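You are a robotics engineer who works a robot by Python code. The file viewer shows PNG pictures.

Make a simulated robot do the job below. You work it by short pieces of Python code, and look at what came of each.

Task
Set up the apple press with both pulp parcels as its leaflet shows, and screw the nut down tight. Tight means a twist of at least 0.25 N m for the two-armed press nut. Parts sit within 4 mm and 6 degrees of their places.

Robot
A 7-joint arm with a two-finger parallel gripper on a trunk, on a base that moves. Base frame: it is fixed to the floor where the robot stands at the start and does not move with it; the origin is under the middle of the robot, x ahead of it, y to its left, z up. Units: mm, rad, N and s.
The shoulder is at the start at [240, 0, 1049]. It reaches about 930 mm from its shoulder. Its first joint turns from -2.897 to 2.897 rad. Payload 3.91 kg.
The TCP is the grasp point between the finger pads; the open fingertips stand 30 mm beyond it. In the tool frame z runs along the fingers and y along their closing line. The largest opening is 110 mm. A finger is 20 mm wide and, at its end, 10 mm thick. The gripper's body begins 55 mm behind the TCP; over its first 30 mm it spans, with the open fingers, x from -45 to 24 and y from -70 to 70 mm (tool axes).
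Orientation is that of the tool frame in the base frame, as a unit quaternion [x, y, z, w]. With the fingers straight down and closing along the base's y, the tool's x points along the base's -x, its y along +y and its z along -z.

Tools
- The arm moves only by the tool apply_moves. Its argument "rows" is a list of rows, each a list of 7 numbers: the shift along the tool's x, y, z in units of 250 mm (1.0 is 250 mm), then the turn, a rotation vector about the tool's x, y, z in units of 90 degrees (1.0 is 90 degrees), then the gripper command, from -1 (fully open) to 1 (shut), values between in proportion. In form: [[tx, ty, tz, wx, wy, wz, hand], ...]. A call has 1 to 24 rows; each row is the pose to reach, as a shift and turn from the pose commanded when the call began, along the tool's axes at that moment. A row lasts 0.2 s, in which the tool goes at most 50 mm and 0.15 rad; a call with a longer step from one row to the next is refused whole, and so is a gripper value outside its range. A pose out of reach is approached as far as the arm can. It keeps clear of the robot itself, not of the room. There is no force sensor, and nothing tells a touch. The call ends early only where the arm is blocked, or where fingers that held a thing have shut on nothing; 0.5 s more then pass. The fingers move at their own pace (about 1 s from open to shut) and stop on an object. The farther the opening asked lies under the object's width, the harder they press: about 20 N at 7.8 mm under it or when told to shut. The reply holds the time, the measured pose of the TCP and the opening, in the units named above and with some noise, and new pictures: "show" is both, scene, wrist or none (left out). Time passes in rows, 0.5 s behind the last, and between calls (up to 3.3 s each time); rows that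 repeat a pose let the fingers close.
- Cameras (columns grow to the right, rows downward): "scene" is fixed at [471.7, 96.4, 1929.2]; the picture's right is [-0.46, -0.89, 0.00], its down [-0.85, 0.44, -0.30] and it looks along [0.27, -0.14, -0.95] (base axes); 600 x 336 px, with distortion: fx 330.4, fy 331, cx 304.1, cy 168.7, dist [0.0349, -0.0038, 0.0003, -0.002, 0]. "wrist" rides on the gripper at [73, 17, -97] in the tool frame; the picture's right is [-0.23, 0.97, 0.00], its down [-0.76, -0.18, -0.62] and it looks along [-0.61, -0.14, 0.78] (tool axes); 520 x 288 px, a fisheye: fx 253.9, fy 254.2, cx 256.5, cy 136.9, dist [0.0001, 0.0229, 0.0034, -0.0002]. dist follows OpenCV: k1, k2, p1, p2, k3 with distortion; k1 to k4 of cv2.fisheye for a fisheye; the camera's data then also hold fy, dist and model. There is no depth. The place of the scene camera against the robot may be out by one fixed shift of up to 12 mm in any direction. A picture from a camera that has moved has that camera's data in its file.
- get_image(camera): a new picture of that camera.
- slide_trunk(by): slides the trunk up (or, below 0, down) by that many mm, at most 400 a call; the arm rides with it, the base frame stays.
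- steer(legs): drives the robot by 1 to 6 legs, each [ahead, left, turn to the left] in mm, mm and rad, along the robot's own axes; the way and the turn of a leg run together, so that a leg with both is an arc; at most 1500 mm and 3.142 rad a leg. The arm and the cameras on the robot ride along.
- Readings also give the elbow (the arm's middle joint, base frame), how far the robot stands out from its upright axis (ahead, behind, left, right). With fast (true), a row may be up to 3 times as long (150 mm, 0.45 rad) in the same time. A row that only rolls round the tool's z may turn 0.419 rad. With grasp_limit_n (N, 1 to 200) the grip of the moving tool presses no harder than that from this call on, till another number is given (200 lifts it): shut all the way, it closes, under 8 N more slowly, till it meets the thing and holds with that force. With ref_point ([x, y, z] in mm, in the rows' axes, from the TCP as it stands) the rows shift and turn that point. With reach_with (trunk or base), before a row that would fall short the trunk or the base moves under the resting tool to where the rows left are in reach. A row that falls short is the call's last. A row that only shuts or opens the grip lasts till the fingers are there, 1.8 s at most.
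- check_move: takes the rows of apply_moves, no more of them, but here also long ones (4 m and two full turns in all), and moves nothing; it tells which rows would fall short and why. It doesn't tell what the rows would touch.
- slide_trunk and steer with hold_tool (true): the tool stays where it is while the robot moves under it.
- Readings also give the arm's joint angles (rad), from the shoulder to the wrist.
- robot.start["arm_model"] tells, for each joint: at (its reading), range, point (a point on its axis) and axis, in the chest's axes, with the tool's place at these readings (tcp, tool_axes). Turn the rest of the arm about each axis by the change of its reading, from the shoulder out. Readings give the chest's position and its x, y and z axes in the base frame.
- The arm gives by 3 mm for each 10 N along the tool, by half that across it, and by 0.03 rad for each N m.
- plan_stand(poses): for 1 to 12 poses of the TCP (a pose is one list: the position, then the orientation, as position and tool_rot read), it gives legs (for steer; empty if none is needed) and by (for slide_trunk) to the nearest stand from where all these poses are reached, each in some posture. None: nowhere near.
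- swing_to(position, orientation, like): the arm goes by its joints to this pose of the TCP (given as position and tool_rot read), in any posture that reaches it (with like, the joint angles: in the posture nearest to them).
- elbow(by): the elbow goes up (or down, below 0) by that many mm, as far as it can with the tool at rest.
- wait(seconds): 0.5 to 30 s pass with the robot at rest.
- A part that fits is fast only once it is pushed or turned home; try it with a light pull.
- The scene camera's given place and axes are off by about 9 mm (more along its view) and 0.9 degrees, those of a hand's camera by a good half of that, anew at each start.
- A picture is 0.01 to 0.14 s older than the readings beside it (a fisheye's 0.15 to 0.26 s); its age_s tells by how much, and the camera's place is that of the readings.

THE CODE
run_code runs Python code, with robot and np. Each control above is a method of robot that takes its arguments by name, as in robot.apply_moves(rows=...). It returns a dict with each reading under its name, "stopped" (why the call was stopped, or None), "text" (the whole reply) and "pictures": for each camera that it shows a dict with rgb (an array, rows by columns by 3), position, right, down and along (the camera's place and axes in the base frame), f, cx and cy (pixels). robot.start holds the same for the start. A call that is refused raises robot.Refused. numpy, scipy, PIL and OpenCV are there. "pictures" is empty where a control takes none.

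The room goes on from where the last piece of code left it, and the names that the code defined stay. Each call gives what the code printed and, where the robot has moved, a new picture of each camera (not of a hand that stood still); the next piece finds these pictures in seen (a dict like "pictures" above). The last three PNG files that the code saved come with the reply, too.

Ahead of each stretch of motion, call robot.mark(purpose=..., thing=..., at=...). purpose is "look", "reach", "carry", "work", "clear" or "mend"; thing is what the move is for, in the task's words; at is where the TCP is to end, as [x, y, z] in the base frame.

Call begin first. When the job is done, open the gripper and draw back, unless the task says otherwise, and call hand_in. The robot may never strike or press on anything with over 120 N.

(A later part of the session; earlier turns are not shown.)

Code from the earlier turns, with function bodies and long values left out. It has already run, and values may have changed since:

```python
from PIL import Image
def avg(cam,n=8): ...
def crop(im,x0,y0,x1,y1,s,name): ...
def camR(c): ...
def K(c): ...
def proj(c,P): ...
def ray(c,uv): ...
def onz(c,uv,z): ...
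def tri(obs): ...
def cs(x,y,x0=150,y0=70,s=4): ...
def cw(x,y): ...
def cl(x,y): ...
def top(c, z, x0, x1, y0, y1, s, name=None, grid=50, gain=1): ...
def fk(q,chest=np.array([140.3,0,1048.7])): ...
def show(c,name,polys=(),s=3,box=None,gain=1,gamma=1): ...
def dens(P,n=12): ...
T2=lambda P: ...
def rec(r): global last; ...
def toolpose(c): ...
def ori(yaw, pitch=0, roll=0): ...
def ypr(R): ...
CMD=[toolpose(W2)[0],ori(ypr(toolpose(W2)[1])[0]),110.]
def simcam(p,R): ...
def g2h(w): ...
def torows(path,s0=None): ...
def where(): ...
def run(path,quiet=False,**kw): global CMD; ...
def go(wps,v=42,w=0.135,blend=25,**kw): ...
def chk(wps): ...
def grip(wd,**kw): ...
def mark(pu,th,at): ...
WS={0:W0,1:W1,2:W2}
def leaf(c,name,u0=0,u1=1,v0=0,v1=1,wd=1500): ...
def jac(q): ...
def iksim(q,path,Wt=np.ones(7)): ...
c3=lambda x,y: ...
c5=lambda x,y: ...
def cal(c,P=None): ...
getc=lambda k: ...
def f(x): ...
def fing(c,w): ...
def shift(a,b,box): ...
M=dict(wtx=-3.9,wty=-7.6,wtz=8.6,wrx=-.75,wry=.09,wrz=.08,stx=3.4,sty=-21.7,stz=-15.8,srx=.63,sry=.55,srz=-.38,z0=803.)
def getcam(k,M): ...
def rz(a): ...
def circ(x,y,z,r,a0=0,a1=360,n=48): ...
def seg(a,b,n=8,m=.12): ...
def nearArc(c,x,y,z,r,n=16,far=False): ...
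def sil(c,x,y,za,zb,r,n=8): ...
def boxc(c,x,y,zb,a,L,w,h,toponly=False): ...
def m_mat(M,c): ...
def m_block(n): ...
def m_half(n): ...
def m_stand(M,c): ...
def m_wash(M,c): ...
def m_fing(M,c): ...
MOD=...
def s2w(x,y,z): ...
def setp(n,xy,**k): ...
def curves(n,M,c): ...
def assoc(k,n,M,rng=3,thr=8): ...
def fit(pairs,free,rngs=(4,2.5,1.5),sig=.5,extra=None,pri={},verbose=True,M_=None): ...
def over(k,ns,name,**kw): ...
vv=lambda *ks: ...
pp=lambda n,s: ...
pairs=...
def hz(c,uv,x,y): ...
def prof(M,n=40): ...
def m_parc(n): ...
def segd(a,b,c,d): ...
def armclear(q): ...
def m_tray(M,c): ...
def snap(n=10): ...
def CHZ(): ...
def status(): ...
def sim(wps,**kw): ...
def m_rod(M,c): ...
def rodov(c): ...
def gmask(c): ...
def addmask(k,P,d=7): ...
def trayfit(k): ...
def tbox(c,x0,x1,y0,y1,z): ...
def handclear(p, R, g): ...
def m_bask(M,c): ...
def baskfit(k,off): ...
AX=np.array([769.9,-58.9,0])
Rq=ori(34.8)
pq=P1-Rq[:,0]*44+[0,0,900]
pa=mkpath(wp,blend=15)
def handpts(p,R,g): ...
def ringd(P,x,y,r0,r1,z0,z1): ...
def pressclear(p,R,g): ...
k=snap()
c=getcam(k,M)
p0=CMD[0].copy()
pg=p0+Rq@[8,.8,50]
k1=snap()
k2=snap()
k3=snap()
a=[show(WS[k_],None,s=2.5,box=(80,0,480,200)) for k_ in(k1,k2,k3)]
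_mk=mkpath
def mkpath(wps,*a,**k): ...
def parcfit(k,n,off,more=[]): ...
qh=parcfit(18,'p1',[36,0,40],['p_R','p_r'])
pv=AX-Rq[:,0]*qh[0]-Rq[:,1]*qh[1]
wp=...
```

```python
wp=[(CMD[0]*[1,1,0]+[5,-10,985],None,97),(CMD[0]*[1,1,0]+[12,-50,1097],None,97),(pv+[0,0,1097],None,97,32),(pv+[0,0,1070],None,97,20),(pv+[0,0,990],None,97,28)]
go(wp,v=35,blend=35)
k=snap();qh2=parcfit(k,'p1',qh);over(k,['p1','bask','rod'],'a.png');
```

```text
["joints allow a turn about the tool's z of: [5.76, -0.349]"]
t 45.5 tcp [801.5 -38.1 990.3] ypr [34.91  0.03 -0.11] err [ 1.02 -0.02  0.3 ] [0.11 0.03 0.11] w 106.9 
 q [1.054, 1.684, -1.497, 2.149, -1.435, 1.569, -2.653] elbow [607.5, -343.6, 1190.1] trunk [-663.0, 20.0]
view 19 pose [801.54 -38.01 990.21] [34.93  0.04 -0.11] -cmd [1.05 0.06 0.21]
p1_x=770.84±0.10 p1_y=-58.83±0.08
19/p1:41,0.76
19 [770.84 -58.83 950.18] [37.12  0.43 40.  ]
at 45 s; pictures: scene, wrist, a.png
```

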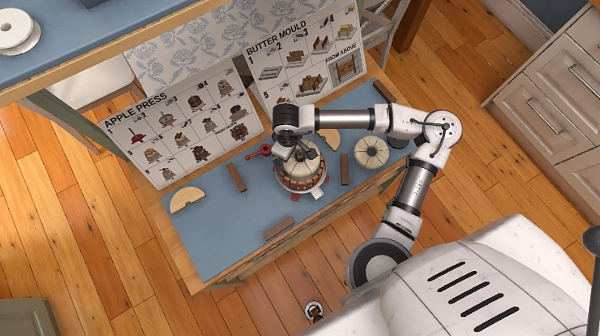

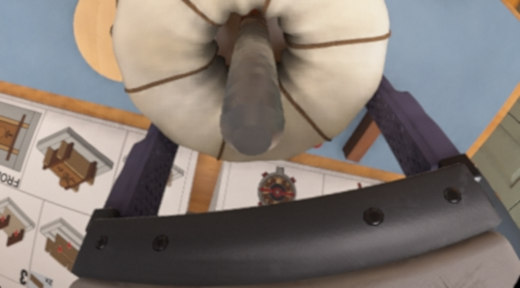

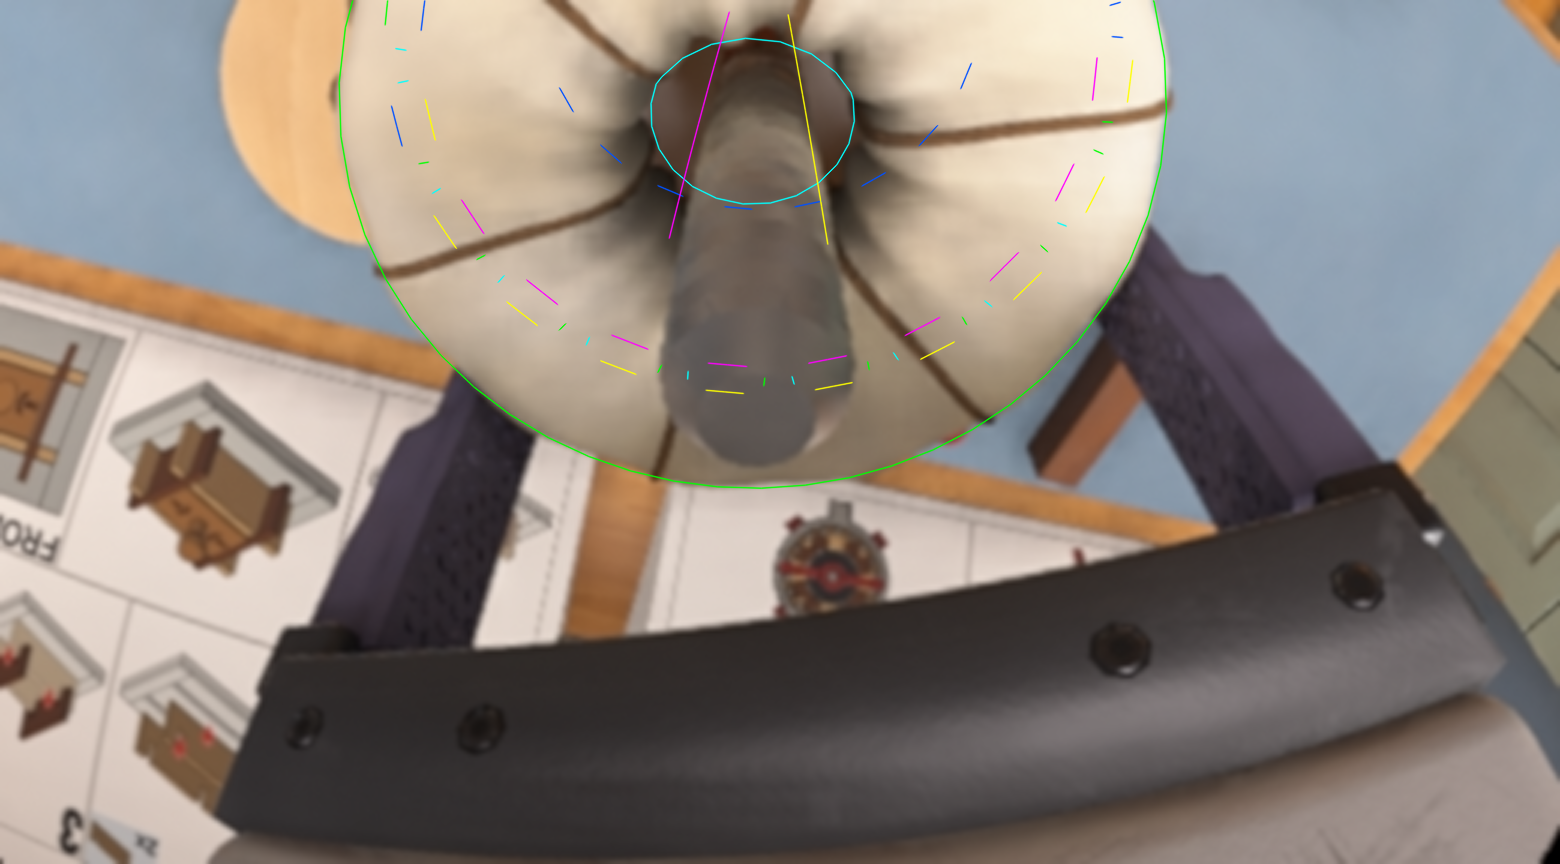

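```python
pe=CMD[0]+[-1,0,-16.3]
go([(pe,None,97,9)]);ka=snap()
grip(110);k=snap()
setp('p1',AX[:2],z=45.2);over(k,['p1','bask'],'a.png');print(shift(WS[19]['rgbf'],WS[ka]['rgbf'],(300,20,380,110)))
```

```text
["joints allow a turn about the tool's z of: [5.76, -0.349]"]
t 46.4 tcp [799.5 -36.8 973.2] ypr [34.91 -0.   -0.  ] err [ 0.02  1.28 -0.5 ] [0.   0.   0.11] w 106.9 
 q [1.052, 1.667, -1.534, 2.159, -1.471, 1.548, -2.644] elbow [608.5, -343.7, 1183.9] trunk [-663.0, 20.0]
view 20 pose [799.96 -36.67 974.02] [34.89 -0.01  0.01] -cmd [0.48 1.4  0.32]
["joints allow a turn about the tool's z of: [5.76, -0.349]"]
t 47.0 tcp [799.6 -36.8 973.3] ypr [34.91  0.14 -0.07] err [ 0.12  1.28 -0.4 ] [ 0.14 -0.08  0.11] w 110.1 
 q [1.054, 1.667, -1.534, 2.159, -1.471, 1.548, -2.644] elbow [608.5, -343.7, 1183.9] trunk [-663.0, 20.0]
view 21 pose [800.04 -36.94 974.09] [34.86  0.06 -0.01] -cmd [0.56 1.13 0.39]
(array([ 0.05, -0.02], dtype=float32), 0.999)
at 47 s; pictures: scene, wrist, a.png
```

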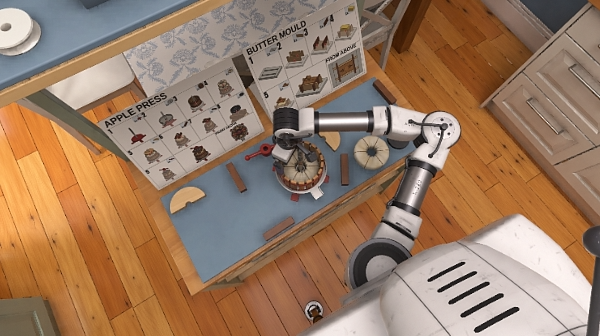

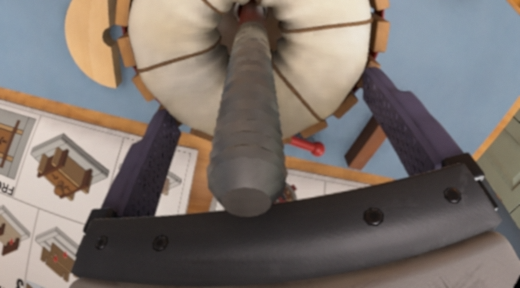

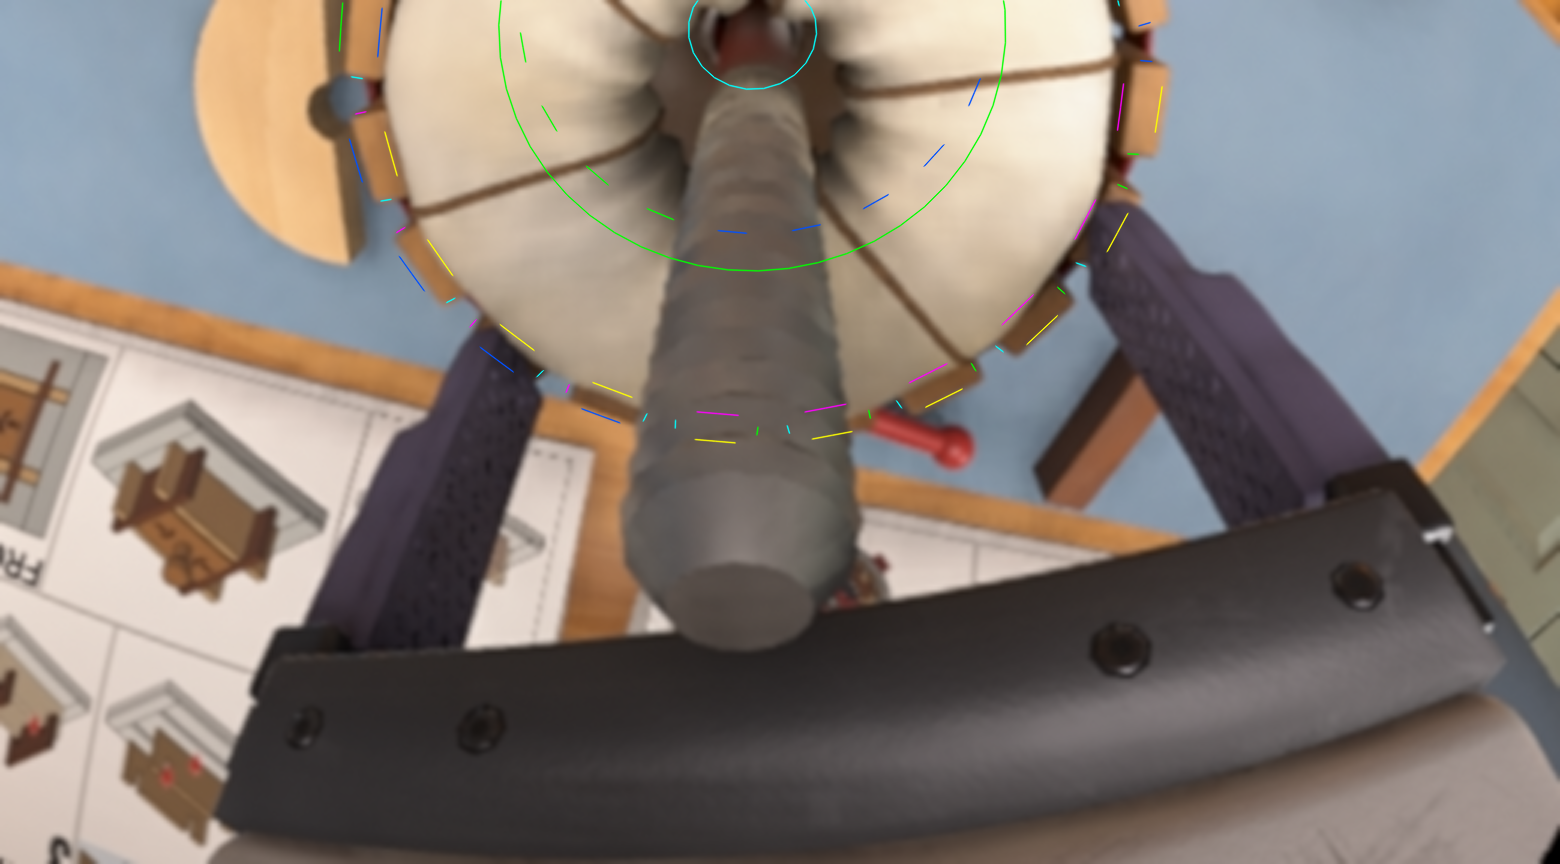

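```python
fit({'S12':['p2','wash'],'S8':['p2']},pp('p2','x y')+pp('w','x y'),rngs=(2,1.5))
p0=CMD[0].copy();Rq2=ori(4.8);P2=np.array([M['p2_x'],M['p2_y'],0]);pq=P2-Rq2[:,0]*44+[0,0,900]
wp=[(p0+[6,4,30],None,110,30),(p0+[25,-25,105],ori(26),110),(pq+[15,130,160],ori(12),110),(pq+[0,0,35],Rq2,110),(pq,Rq2,110,30)]
sim(wp,blend=40);pa=mkpath(wp,blend=40);h_=np.array([handclear(*p).min() for p in pa]);q_=np.array([pressclear(*p) for p in pa]);print(h_,q_);assert h_.min()>8 and q_.min()>8
mark('reach','second pulp parcel',pq-[0,0,50])
run(pa)
k=snap();addmask(k,np.r_[circ(*AX[:2],850,88),circ(*AX[:2],942,75)])
fit({k:['p2','mat','h2']},pp('p2','x y')+pp('h2','a')+vv(k),rngs=(3,2,1.5))
c=getcam(k,M);print(c['tR'].T@(np.array([M['p2_x'],M['p2_y'],810])-c['tp']))
over(k,['p2','bC','wash','mat','h2'],'a.png');over('S%d'%k,['bask','p1'],'b.png',s=10,box=(260,125,345,210));
```

```text
p2_x=718.31±0.28 p2_y=-311.05±0.29 w_x=722.01±0.38 w_y=-427.55±0.41
S12/p2:67,0.34 S12/wash:64,0.27 S8/p2:69,0.32
rows 14 q end [ 1.62  1.53 -1.66  2.   -1.65  1.51 -2.84] elbow [ 416.14 -410.42 1129.88] min arm-rod 158 lim margin [1.24 0.38 0.91 0.42 1.21 0.33 0.16] err 0.0
[  9.23  34.37  40.48  22.    -2.53  19.24  47.02  75.38 103.61 131.91 159.56 170.91 170.91 170.91] [ 18.11  49.65  83.57 101.25 106.09  95.23  78.63  56.34  49.87  68.78  91.58  96.82  93.16  92.34]
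Traceback (most recent call last):
  File "code43", line 5, in <module>
    sim(wp,blend=40);pa=mkpath(wp,blend=40);h_=np.array([handclear(*p).min() for p in pa]);q_=np.array([pressclear(*p) for p in pa]);print(h_,q_);assert h_.min()>8 and q_.min()>8
                                                                                                                                                         ^^^^^^^^^^^^^^^^^^^^^^^^^
AssertionError
at 47 s; pictures: none, as the robot has not moved
```

```python
P2=np.array([719.5,-313,0]);pq=P2-Rq2[:,0]*44+[0,0,900]
wp=[(p0+[6,4,30],None,110,30),(p0+[25,-20,110],ori(26),110),(pq+[30,125,185],ori(12),110),(pq+[0,0,35],Rq2,110),(pq,Rq2,110,30)]
sim(wp,blend=40);pa=mkpath(wp,blend=40);h_=np.array([handclear(*p).min() for p in pa]);q_=np.array([pressclear(*p) for p in pa]);print(h_,q_);assert h_.min()>8 and q_.min()>8
mark('reach','second pulp parcel',pq-[0,0,50])
run(pa)
k=snap();addmask(k,np.r_[circ(*AX[:2],850,88),circ(*AX[:2],942,75)])
fit({k:['p2','mat','h2']},pp('p2','x y')+pp('h2','a')+vv(k),rngs=(3,2,1.5))
c=getcam(k,M);print(c['tR'].T@(np.array([M['p2_x'],M['p2_y'],810])-c['tp']))
over(k,['p2','bC','wash','mat','h2'],'a.png');over('S%d'%k,['bask','p1'],'b.png',s=10,box=(260,125,345,210));
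```

```text
rows 14 q end [ 1.62  1.52 -1.65  2.   -1.65  1.52 -2.84] elbow [ 416.54 -410.27 1127.5 ] min arm-rod 159 lim margin [1.24 0.37 0.91 0.42 1.21 0.3  0.16] err 0.0
[  9.73  37.85  43.02  26.82  12.36  34.05  61.76  83.75 109.27 135.21 161.12 172.83 172.84 172.84] [ 18.96  53.16  89.78 110.11 116.99 112.83  99.07  74.15  61.58  73.63  93.14  98.85  95.07  94.22]
["joints allow a turn about the tool's z of: [5.934, -0.175]"]
t 50.1 tcp [ 762.7 -309.2  899.5] ypr [ 4.81  0.01 -0.34] err [-0.65  0.12 -0.5 ] [0.34 0.01 0.01] w 110.1 
 q [1.621, 1.531, -1.658, 1.998, -1.639, 1.508, -2.843] elbow [416.1, -410.9, 1130.0] trunk [-663.0, 20.0]
view 22 pose [ 762.65 -309.02  899.83] [ 4.75 -0.08 -0.32] -cmd [-0.69  0.3  -0.17]
p2_x=719.04±0.29 p2_y=-312.79±0.37 h2_a=-94.69±2.37 v22_0=-0.96±0.32 v22_1=-1.50±0.41 v22_2=1.25±0.22 v22_3=-0.14±0.07 v22_4=0.05±0.07 v22_5=0.03±0.07
22/p2:35,0.48 22/mat:11,0.11 22/h2:13,0.18
[42.47  1.01 91.18]
at 50 s; pictures: scene, wrist, a.png, b.png
```

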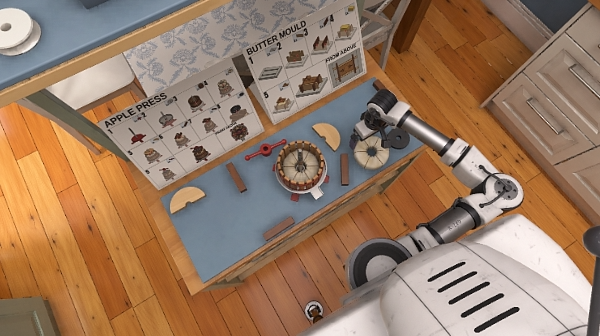

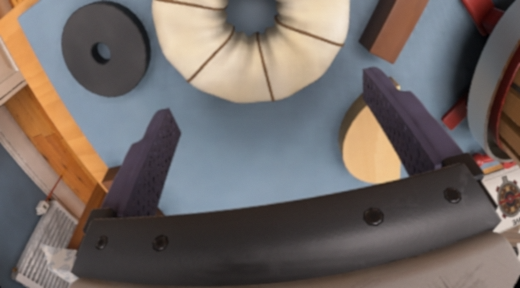

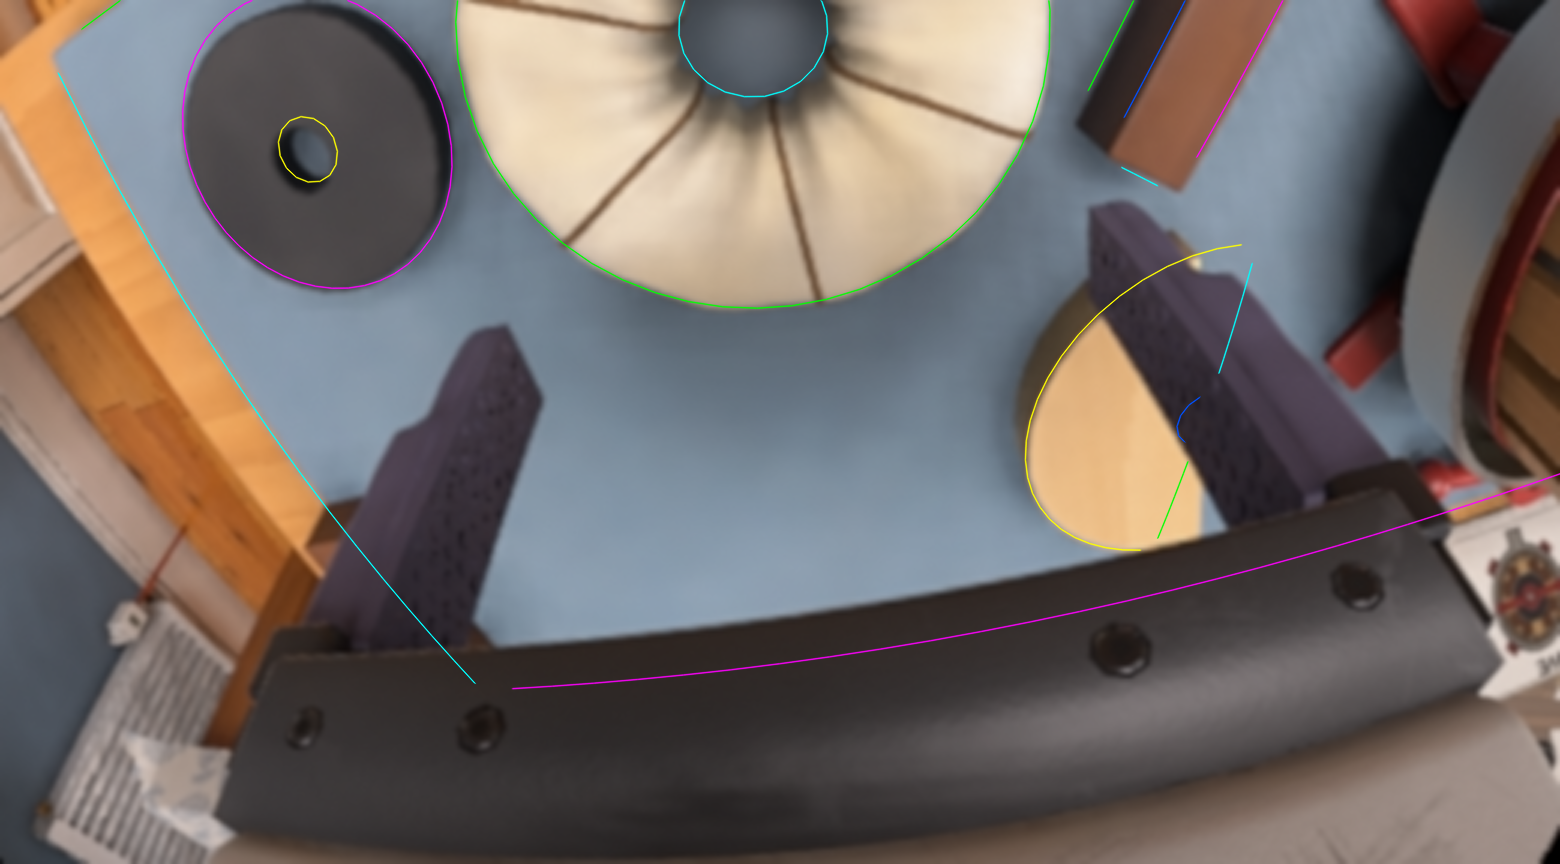

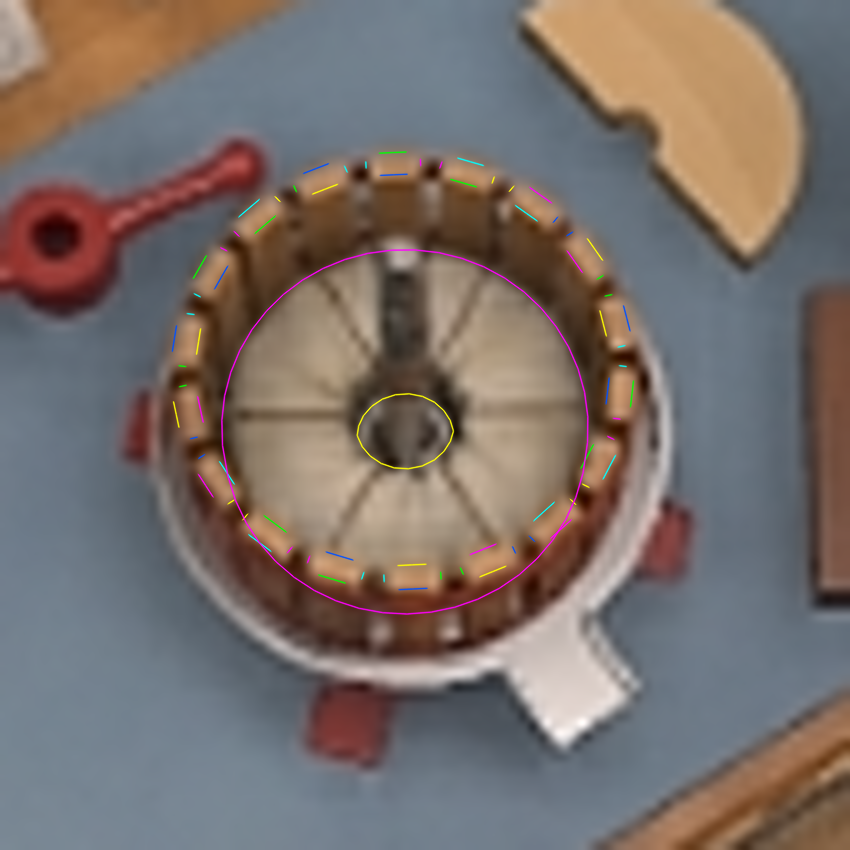

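```python
M['h2_a']=-77.
p0=CMD[0].copy();pg=p0+Rq2@[6,.6,50.5]
go([(p0+Rq2@[0,.6,46],None,110,25),(pg,None,110,6)],blend=5,quiet=True);k1=snap()
grip(97);k2=snap()
print(shift(WS[k1]['rgbf'],WS[k2]['rgbf'],(170,60,340,135)))
qh=parcfit(k2,'p2',[36,0,40]);over(k2,['p2'],'a.png')
pv=AX-Rq2[:,0]*qh[0]-Rq2[:,1]*qh[1]
wp=[(pg+[0,0,20],None,97,18),(pg*[1,1,0]+[10,50,985],None,97),(pg*[1,1,0]+[25,125,1097],None,97),(pv+[0,0,1097],None,97,32),(pv+[0,0,1070],None,97,20),(pv+[0,0,990],None,97,28)]
sim(wp,v=35,blend=35)
for p,R,g in mkpath(wp,v=35,blend=35):
    o=p+R@qh;print(np.round([np.linalg.norm((o-AX)[:2]),o[2],handclear(p,R,107).min(),pressclear(p,R,107)]))
```

```text
["joints allow a turn about the tool's z of: [5.934, -0.175]"]
view 23 pose [ 758.03 -308.54  849.52] [ 4.73 -0.09 -0.33] -cmd [0.72 0.69 0.02]
["joints allow a turn about the tool's z of: [5.934, -0.175]"]
t 52.2 tcp [ 757.9 -308.3  849.7] ypr [ 4.81  0.01 -0.34] err [0.58 0.92 0.2 ] [0.34 0.01 0.01] w 106.5 
 q [1.628, 1.464, -1.749, 1.984, -1.735, 1.45, -2.847] elbow [416.5, -407.6, 1104.8] trunk [-663.0, 20.0]
view 24 pose [ 758.28 -308.39  849.77] [ 4.69 -0.05 -0.34] -cmd [0.96 0.83 0.27]
(array([-2.35,  2.09], dtype=float32), 0.986)
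p2_x=720.27±0.10 p2_y=-311.88±0.09
24/p2:39,0.66
24 [ 720.27 -311.88  809.8 ] [38.13 -0.6  40.  ]
rows 19 q end [ 1.09  1.74 -1.53  2.13 -1.41  1.51 -2.19] elbow [ 595.08 -347.42 1209.91] min arm-rod 161 lim margin [1.23 0.31 0.83 0.44 1.14 0.29 0.16] err 0.0
[259. 820. 174.  93.]
[253. 844. 168.  87.]
[239. 876. 154.  80.]
[225. 907. 141.  73.]
[210. 938. 126.  64.]
[193. 968. 109.  59.]
[173. 996.  90.  70.]
[ 154. 1024.   75.   93.]
[ 132. 1048.   59.  116.]
[ 105. 1057.   40.  126.]
[  73. 1057.   25.  129.]
[  42. 1057.   30.  127.]
[  12. 1056.   50.  124.]
[   0. 1044.   55.  112.]
[   0. 1022.   52.   90.]
[  0. 995.  44.  63.]
[  0. 967.  19.  35.]
[  0. 953.   9.  21.]
[  0. 950.   7.  18.]
at 52 s; pictures: scene, wrist, a.png
```

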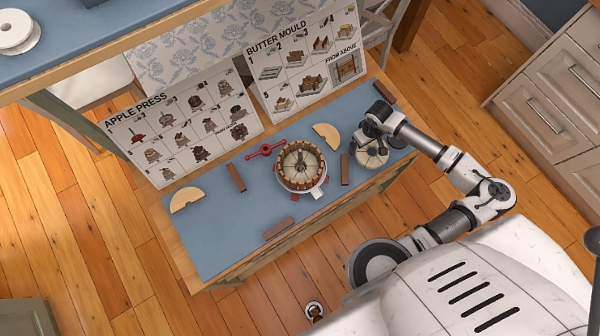

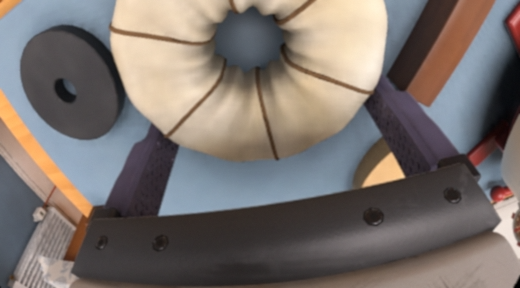

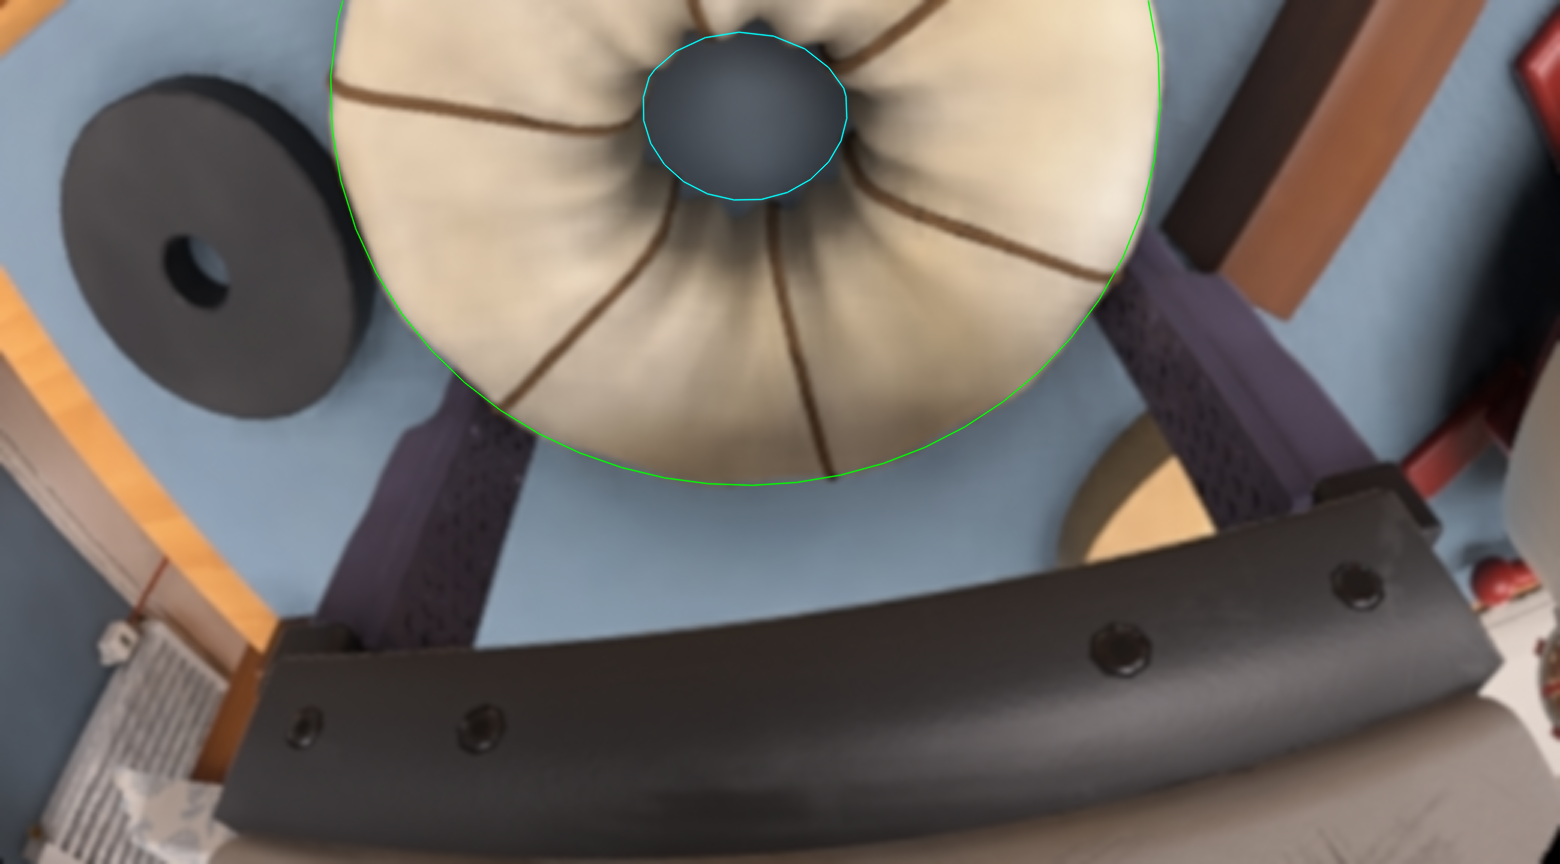

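```python
qh=np.array([37.6,-.2,40]);pv=AX-Rq2[:,0]*qh[0]-Rq2[:,1]*qh[1]+[-.7,-.5,0]
wp=[(pg+[0,0,20],None,97,18),(pg*[1,1,0]+[10,50,985],None,97),(pg*[1,1,0]+[25,125,1097],None,97),(pv+[0,0,1097],None,97,32),(pv+[0,0,1070],None,97,20),(pv+[0,0,990],None,97,28)]
mark('carry','second pulp parcel',pv+[0,0,974])
go(wp,v=35,blend=35)
k=snap();qh2=parcfit(k,'p2',qh);over(k,['p2','bask','rod'],'a.png');
```

```text
["joints allow a turn about the tool's z of: [5.236, -0.698]"]
t 56.5 tcp [807.1 -55.6 990.4] ypr [ 4.7   0.13 -0.34] err [0.45 0.45 0.4 ] [ 0.35 -0.1  -0.1 ] w 106.5 
 q [1.096, 1.737, -1.524, 2.131, -1.403, 1.517, -2.189] elbow [592.0, -349.7, 1208.4] trunk [-663.0, 20.0]
view 25 pose [807.36 -55.86 991.21] [ 4.72  0.1  -0.31] -cmd [0.71 0.2  1.21]
p2_x=769.36±0.11 p2_y=-58.97±0.10
25/p2:37,0.86
25 [769.36 -58.97 951.14] [38.2 -0.2 40. ]
at 56 s; pictures: scene, wrist, a.png
```

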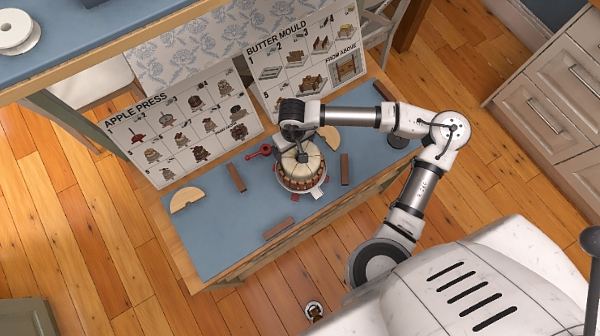

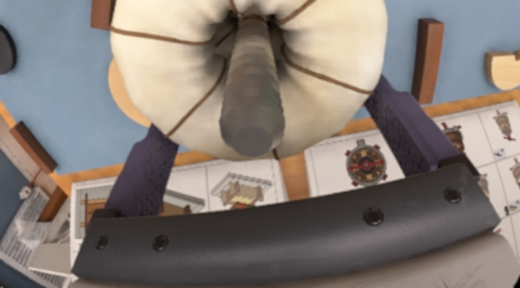

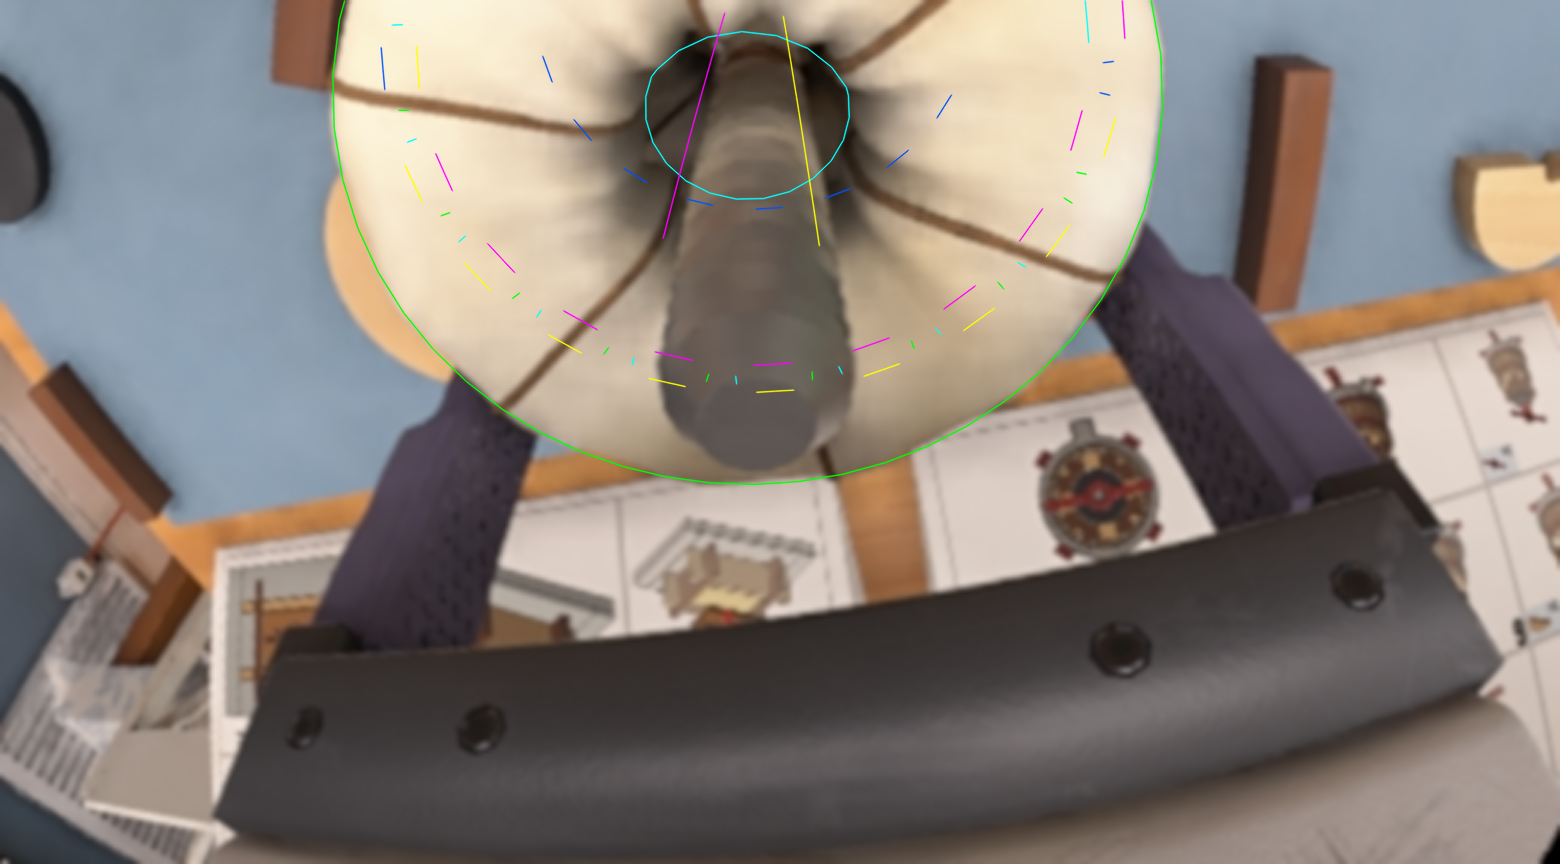

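```python
pe=CMD[0]+[.3,.3,-16.5]
go([(pe,None,97,9)],quiet=True)
mark('clear','second pulp parcel',pe+[6,0,45])
grip(110,quiet=True)
go([(pe+[6,0,45],None,110,30)])
k=snap();setp('p2',AX[:2],z=86);over(k,['p2','bask','rod'],'a.png');over('S%d'%k,['bask','p2'],'b.png',s=10,box=(260,125,345,210));
```

```text
["joints allow a turn about the tool's z of: [5.236, -0.698]"]
["joints allow a turn about the tool's z of: [5.236, -0.698]"]
["joints allow a turn about the tool's z of: [5.236, -0.698]"]
t 59.4 tcp [ 814.5  -55.1 1019.6] ypr [4.81 0.23 0.01] err [1.55 0.65 1.1 ] [ 0.01 -0.23  0.01] w 109.8 
 q [1.084, 1.772, -1.468, 2.093, -1.347, 1.555, -2.206] elbow [594.7, -342.2, 1220.3] trunk [-663.0, 20.0]
view 26 pose [ 814.54  -55.51 1020.31] [ 4.76  0.2  -0.05] -cmd [1.59 0.24 1.81]
at 59 s; pictures: scene, wrist, a.png, b.png
```

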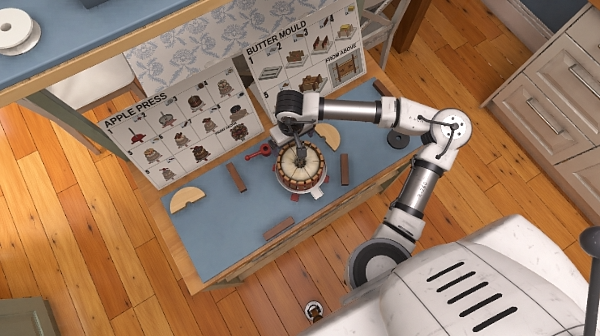

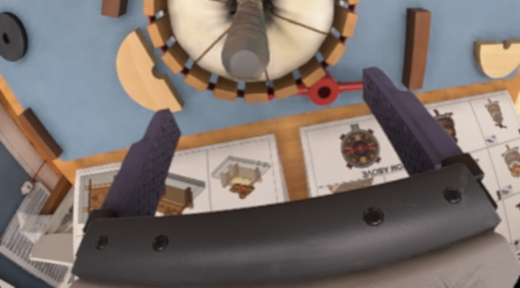

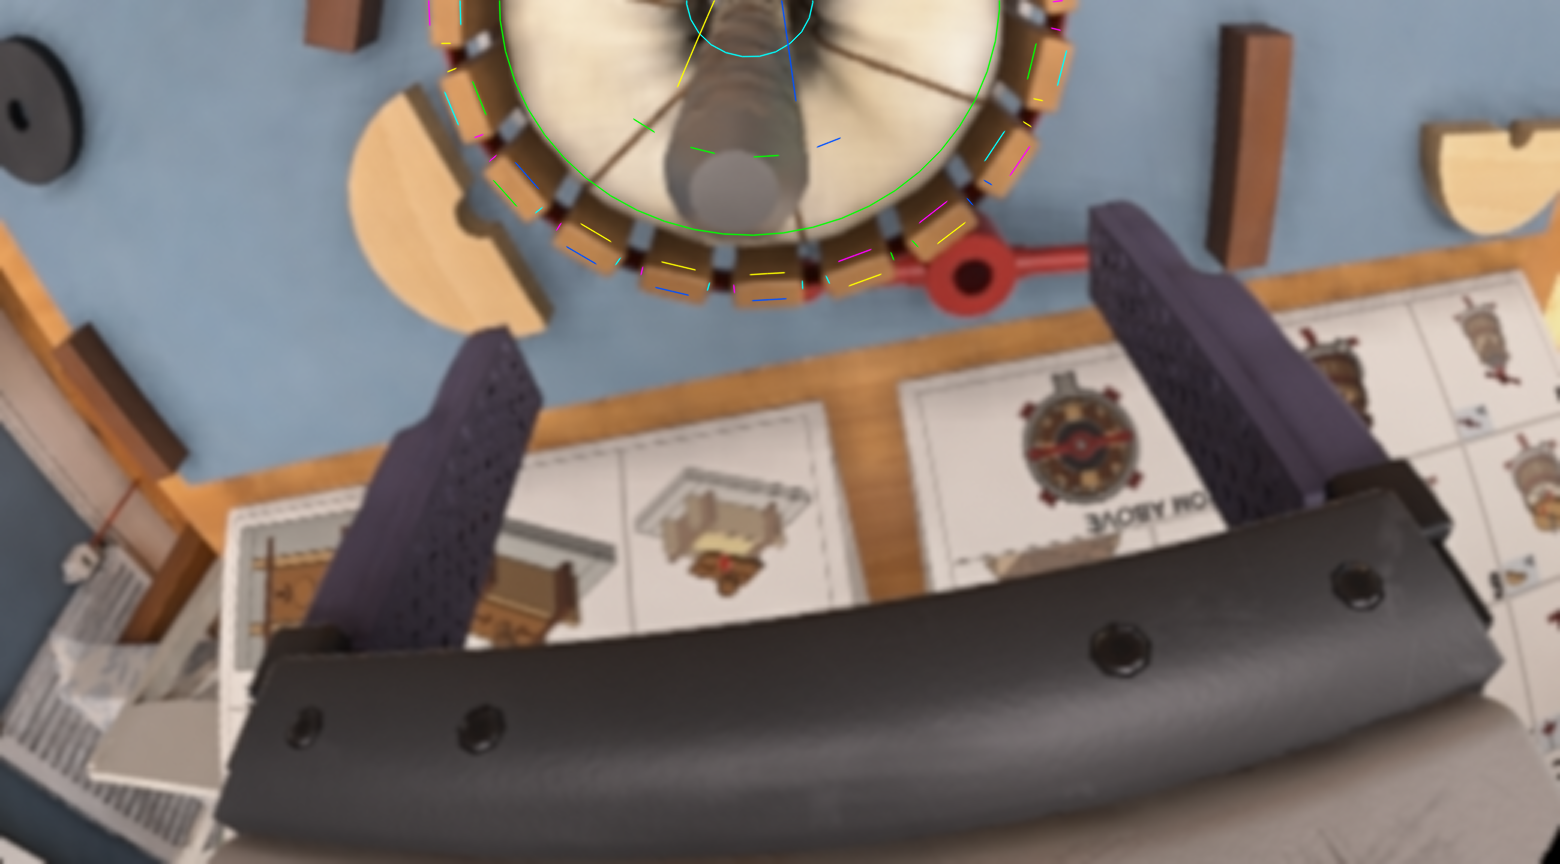

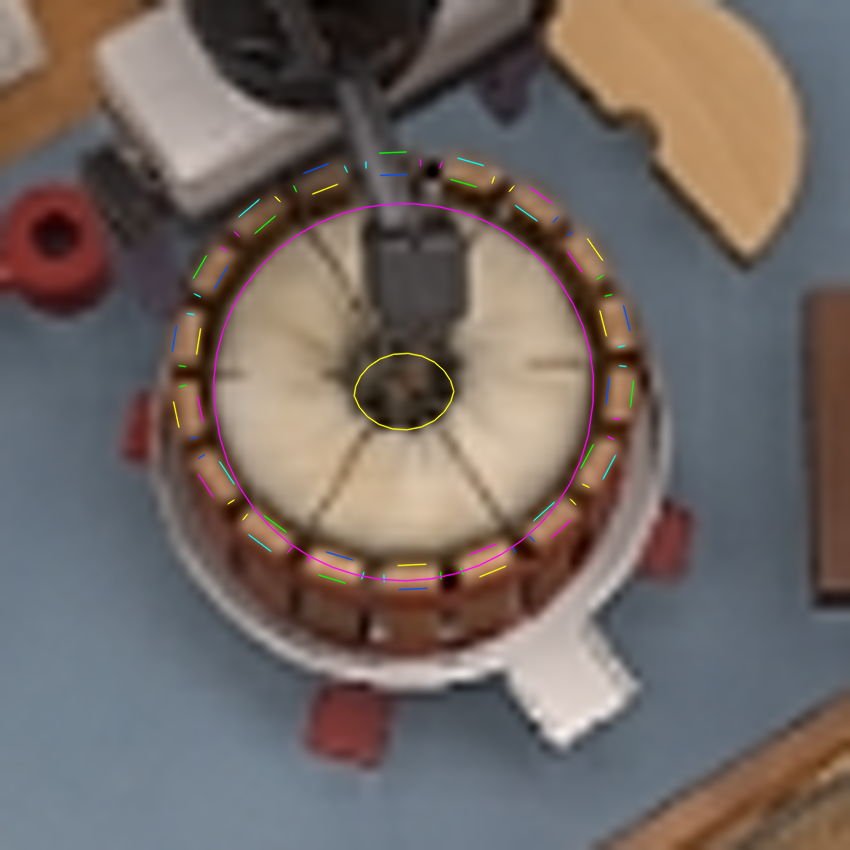

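```python
def m_tip(M,c):
    x,y,z=M['r_x'],M['r_y'],M['z0']+M['r_h'];d=c['position']-[x,y,z];a=np.degrees(np.arctan2(d[1],d[0]))
    return [circ(x,y,z,M['r_t'],a+130,a+230,6),circ(x,y,z-M['r_c'],M['r_R'],a+75,a+105,3),circ(x,y,z-M['r_c'],M['r_R'],a-105,a-75,3)]
def m_tray0(M,c):
    P=dict(M);P.update(t_x=M['t0_x'],t_y=M['t0_y'],t_z=0,t_rx=0,t_ry=0,t_a=174.7);return m_tray(P,c)
def m_wash(M,c):
    x,y,z=M['w_x'],M['w_y'],M['z0']+M.get('w_z',0);near=c['model']=='fisheye'
    return [nearArc(c,x,y,z+M['w_h'],M['w_R'],24,True),(nearArc(c,x,y,z+M['w_h'],M['w_R'],12),near and np.hypot(*(c['position'][:2]-[x,y]))>100),nearArc(c,x,y,z,M['w_R'],12),(circ(x,y,z+M['w_h'],M['w_r'],n=16),near)]
def sph(c,P,r,a0,n=14,span=120):
    v=P-c['position'];D=np.linalg.norm(v);v/=D;e1=a0-v*(a0@v);e1/=np.linalg.norm(e1);e2=np.cross(v,e1);t=np.radians(np.linspace(-span,span,n))
    return P+r/np.sqrt(1-(r/D)**2)*(np.cos(t)[:,None]*e1+np.sin(t)[:,None]*e2)
def m_nut(M,c):
    x,y,z=M['n_x'],M['n_y'],M['z0']+M.get('n_z',0);u=rz(M['n_a'])[:,0];O=np.array([x,y,z+M['n_ah']])
    return [nearArc(c,x,y,z+M['n_h'],M['n_R'],12,True),circ(x,y,z+M['n_h'],M['n_r'],n=20),nearArc(c,x,y,z,M['n_R'],10)]+[sph(c,O+s*u*M['n_L'],M['n_b'],s*u) for s in(1,-1)]
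MOD.update(tip=m_tip,tray0=m_tray0,wash=m_wash,nut=m_nut)
M.update(r_x=AX[0],r_y=AX[1],r_t=4.5,r_c=6.,t0_x=735.,t0_y=272.9,w_h=10.,w_R=39.,w_x=724.,w_y=-429.,w_r=9.5)
cS=getcam('S0',M);setp('n',onz(cS,c5(579,393),838)[:2],a=88,h=28,R=20,r=8.5,L=70,b=9,ah=18)
for k_ in(4,5,6):pairs[k_]=[('tray0' if n=='tray' else n) for n in pairs[k_]]
for k_ in(23,26):addmask(k_,np.r_[circ(*AX[:2],850,88),circ(*AX[:2],942,75)])
addmask(23,np.r_[circ(720,-312,815,62),circ(720,-312,848,62)])
pairs.update({12:['mat','h2'],15:['mat','bA','nut'],22:['mat','h2','bC','wash'],23:['mat','bC','wash'],26:['mat','bA','h1','h2','bD','wash','nut'],'S22':['bD','bB','nut'],'S12':['wash']})
pairs[4]=pairs[4]+['nut'];pairs[5]=pairs[5]+['nut'];pairs.pop('S3',None)
M['bD_x'],M['bD_y']=s2w(922,-477,830)
fit({k_:[n for n in v if n in('bD','nut','wash','h2')] for k_,v in pairs.items()},pp('bD','x y a')+pp('n','x y a h R r L b ah')+pp('w','x y R r h')+pp('h2','x y a'),rngs=(5,3,2))
over(26,pairs[26]+['tip'],'a.png');over(23,pairs[23],'b.png');over(4,['nut'],'c.png',s=10,box=(20,95,120,150));
```

```text
bD_x=907.51±0.53 bD_y=-485.79±0.35 bD_a=8.20±0.69 n_x=901.29±0.14 n_y=10.54±0.15 n_a=88.56±0.14 n_h=27.51±0.17 n_R=19.28±0.16 n_r=8.00±0.11 n_L=70.43±0.27 n_b=9.22±0.14 n_ah=16.93±0.21 w_x=725.32±0.10 w_y=-433.64±0.20 w_R=40.47±0.12 w_r=9.27±0.10 w_h=8.93±0.25 h2_x=845.02±0.18 h2_y=-187.11±0.14 h2_a=-79.27±0.37
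S0/h2:24,0.11 4/nut:68,0.11 5/nut:47,0.23 12/h2:9,0.46 15/nut:43,0.13 22/h2:13,0.22 22/wash:58,0.28 23/wash:51,0.35 26/h2:40,0.63 26/bD:34,0.19 26/wash:42,0.79 26/nut:30,1.42 S22/bD:14,0.45 S22/nut:70,0.14 S12/wash:36,0.39
at 59 s; pictures: a.png, b.png, c.png
```

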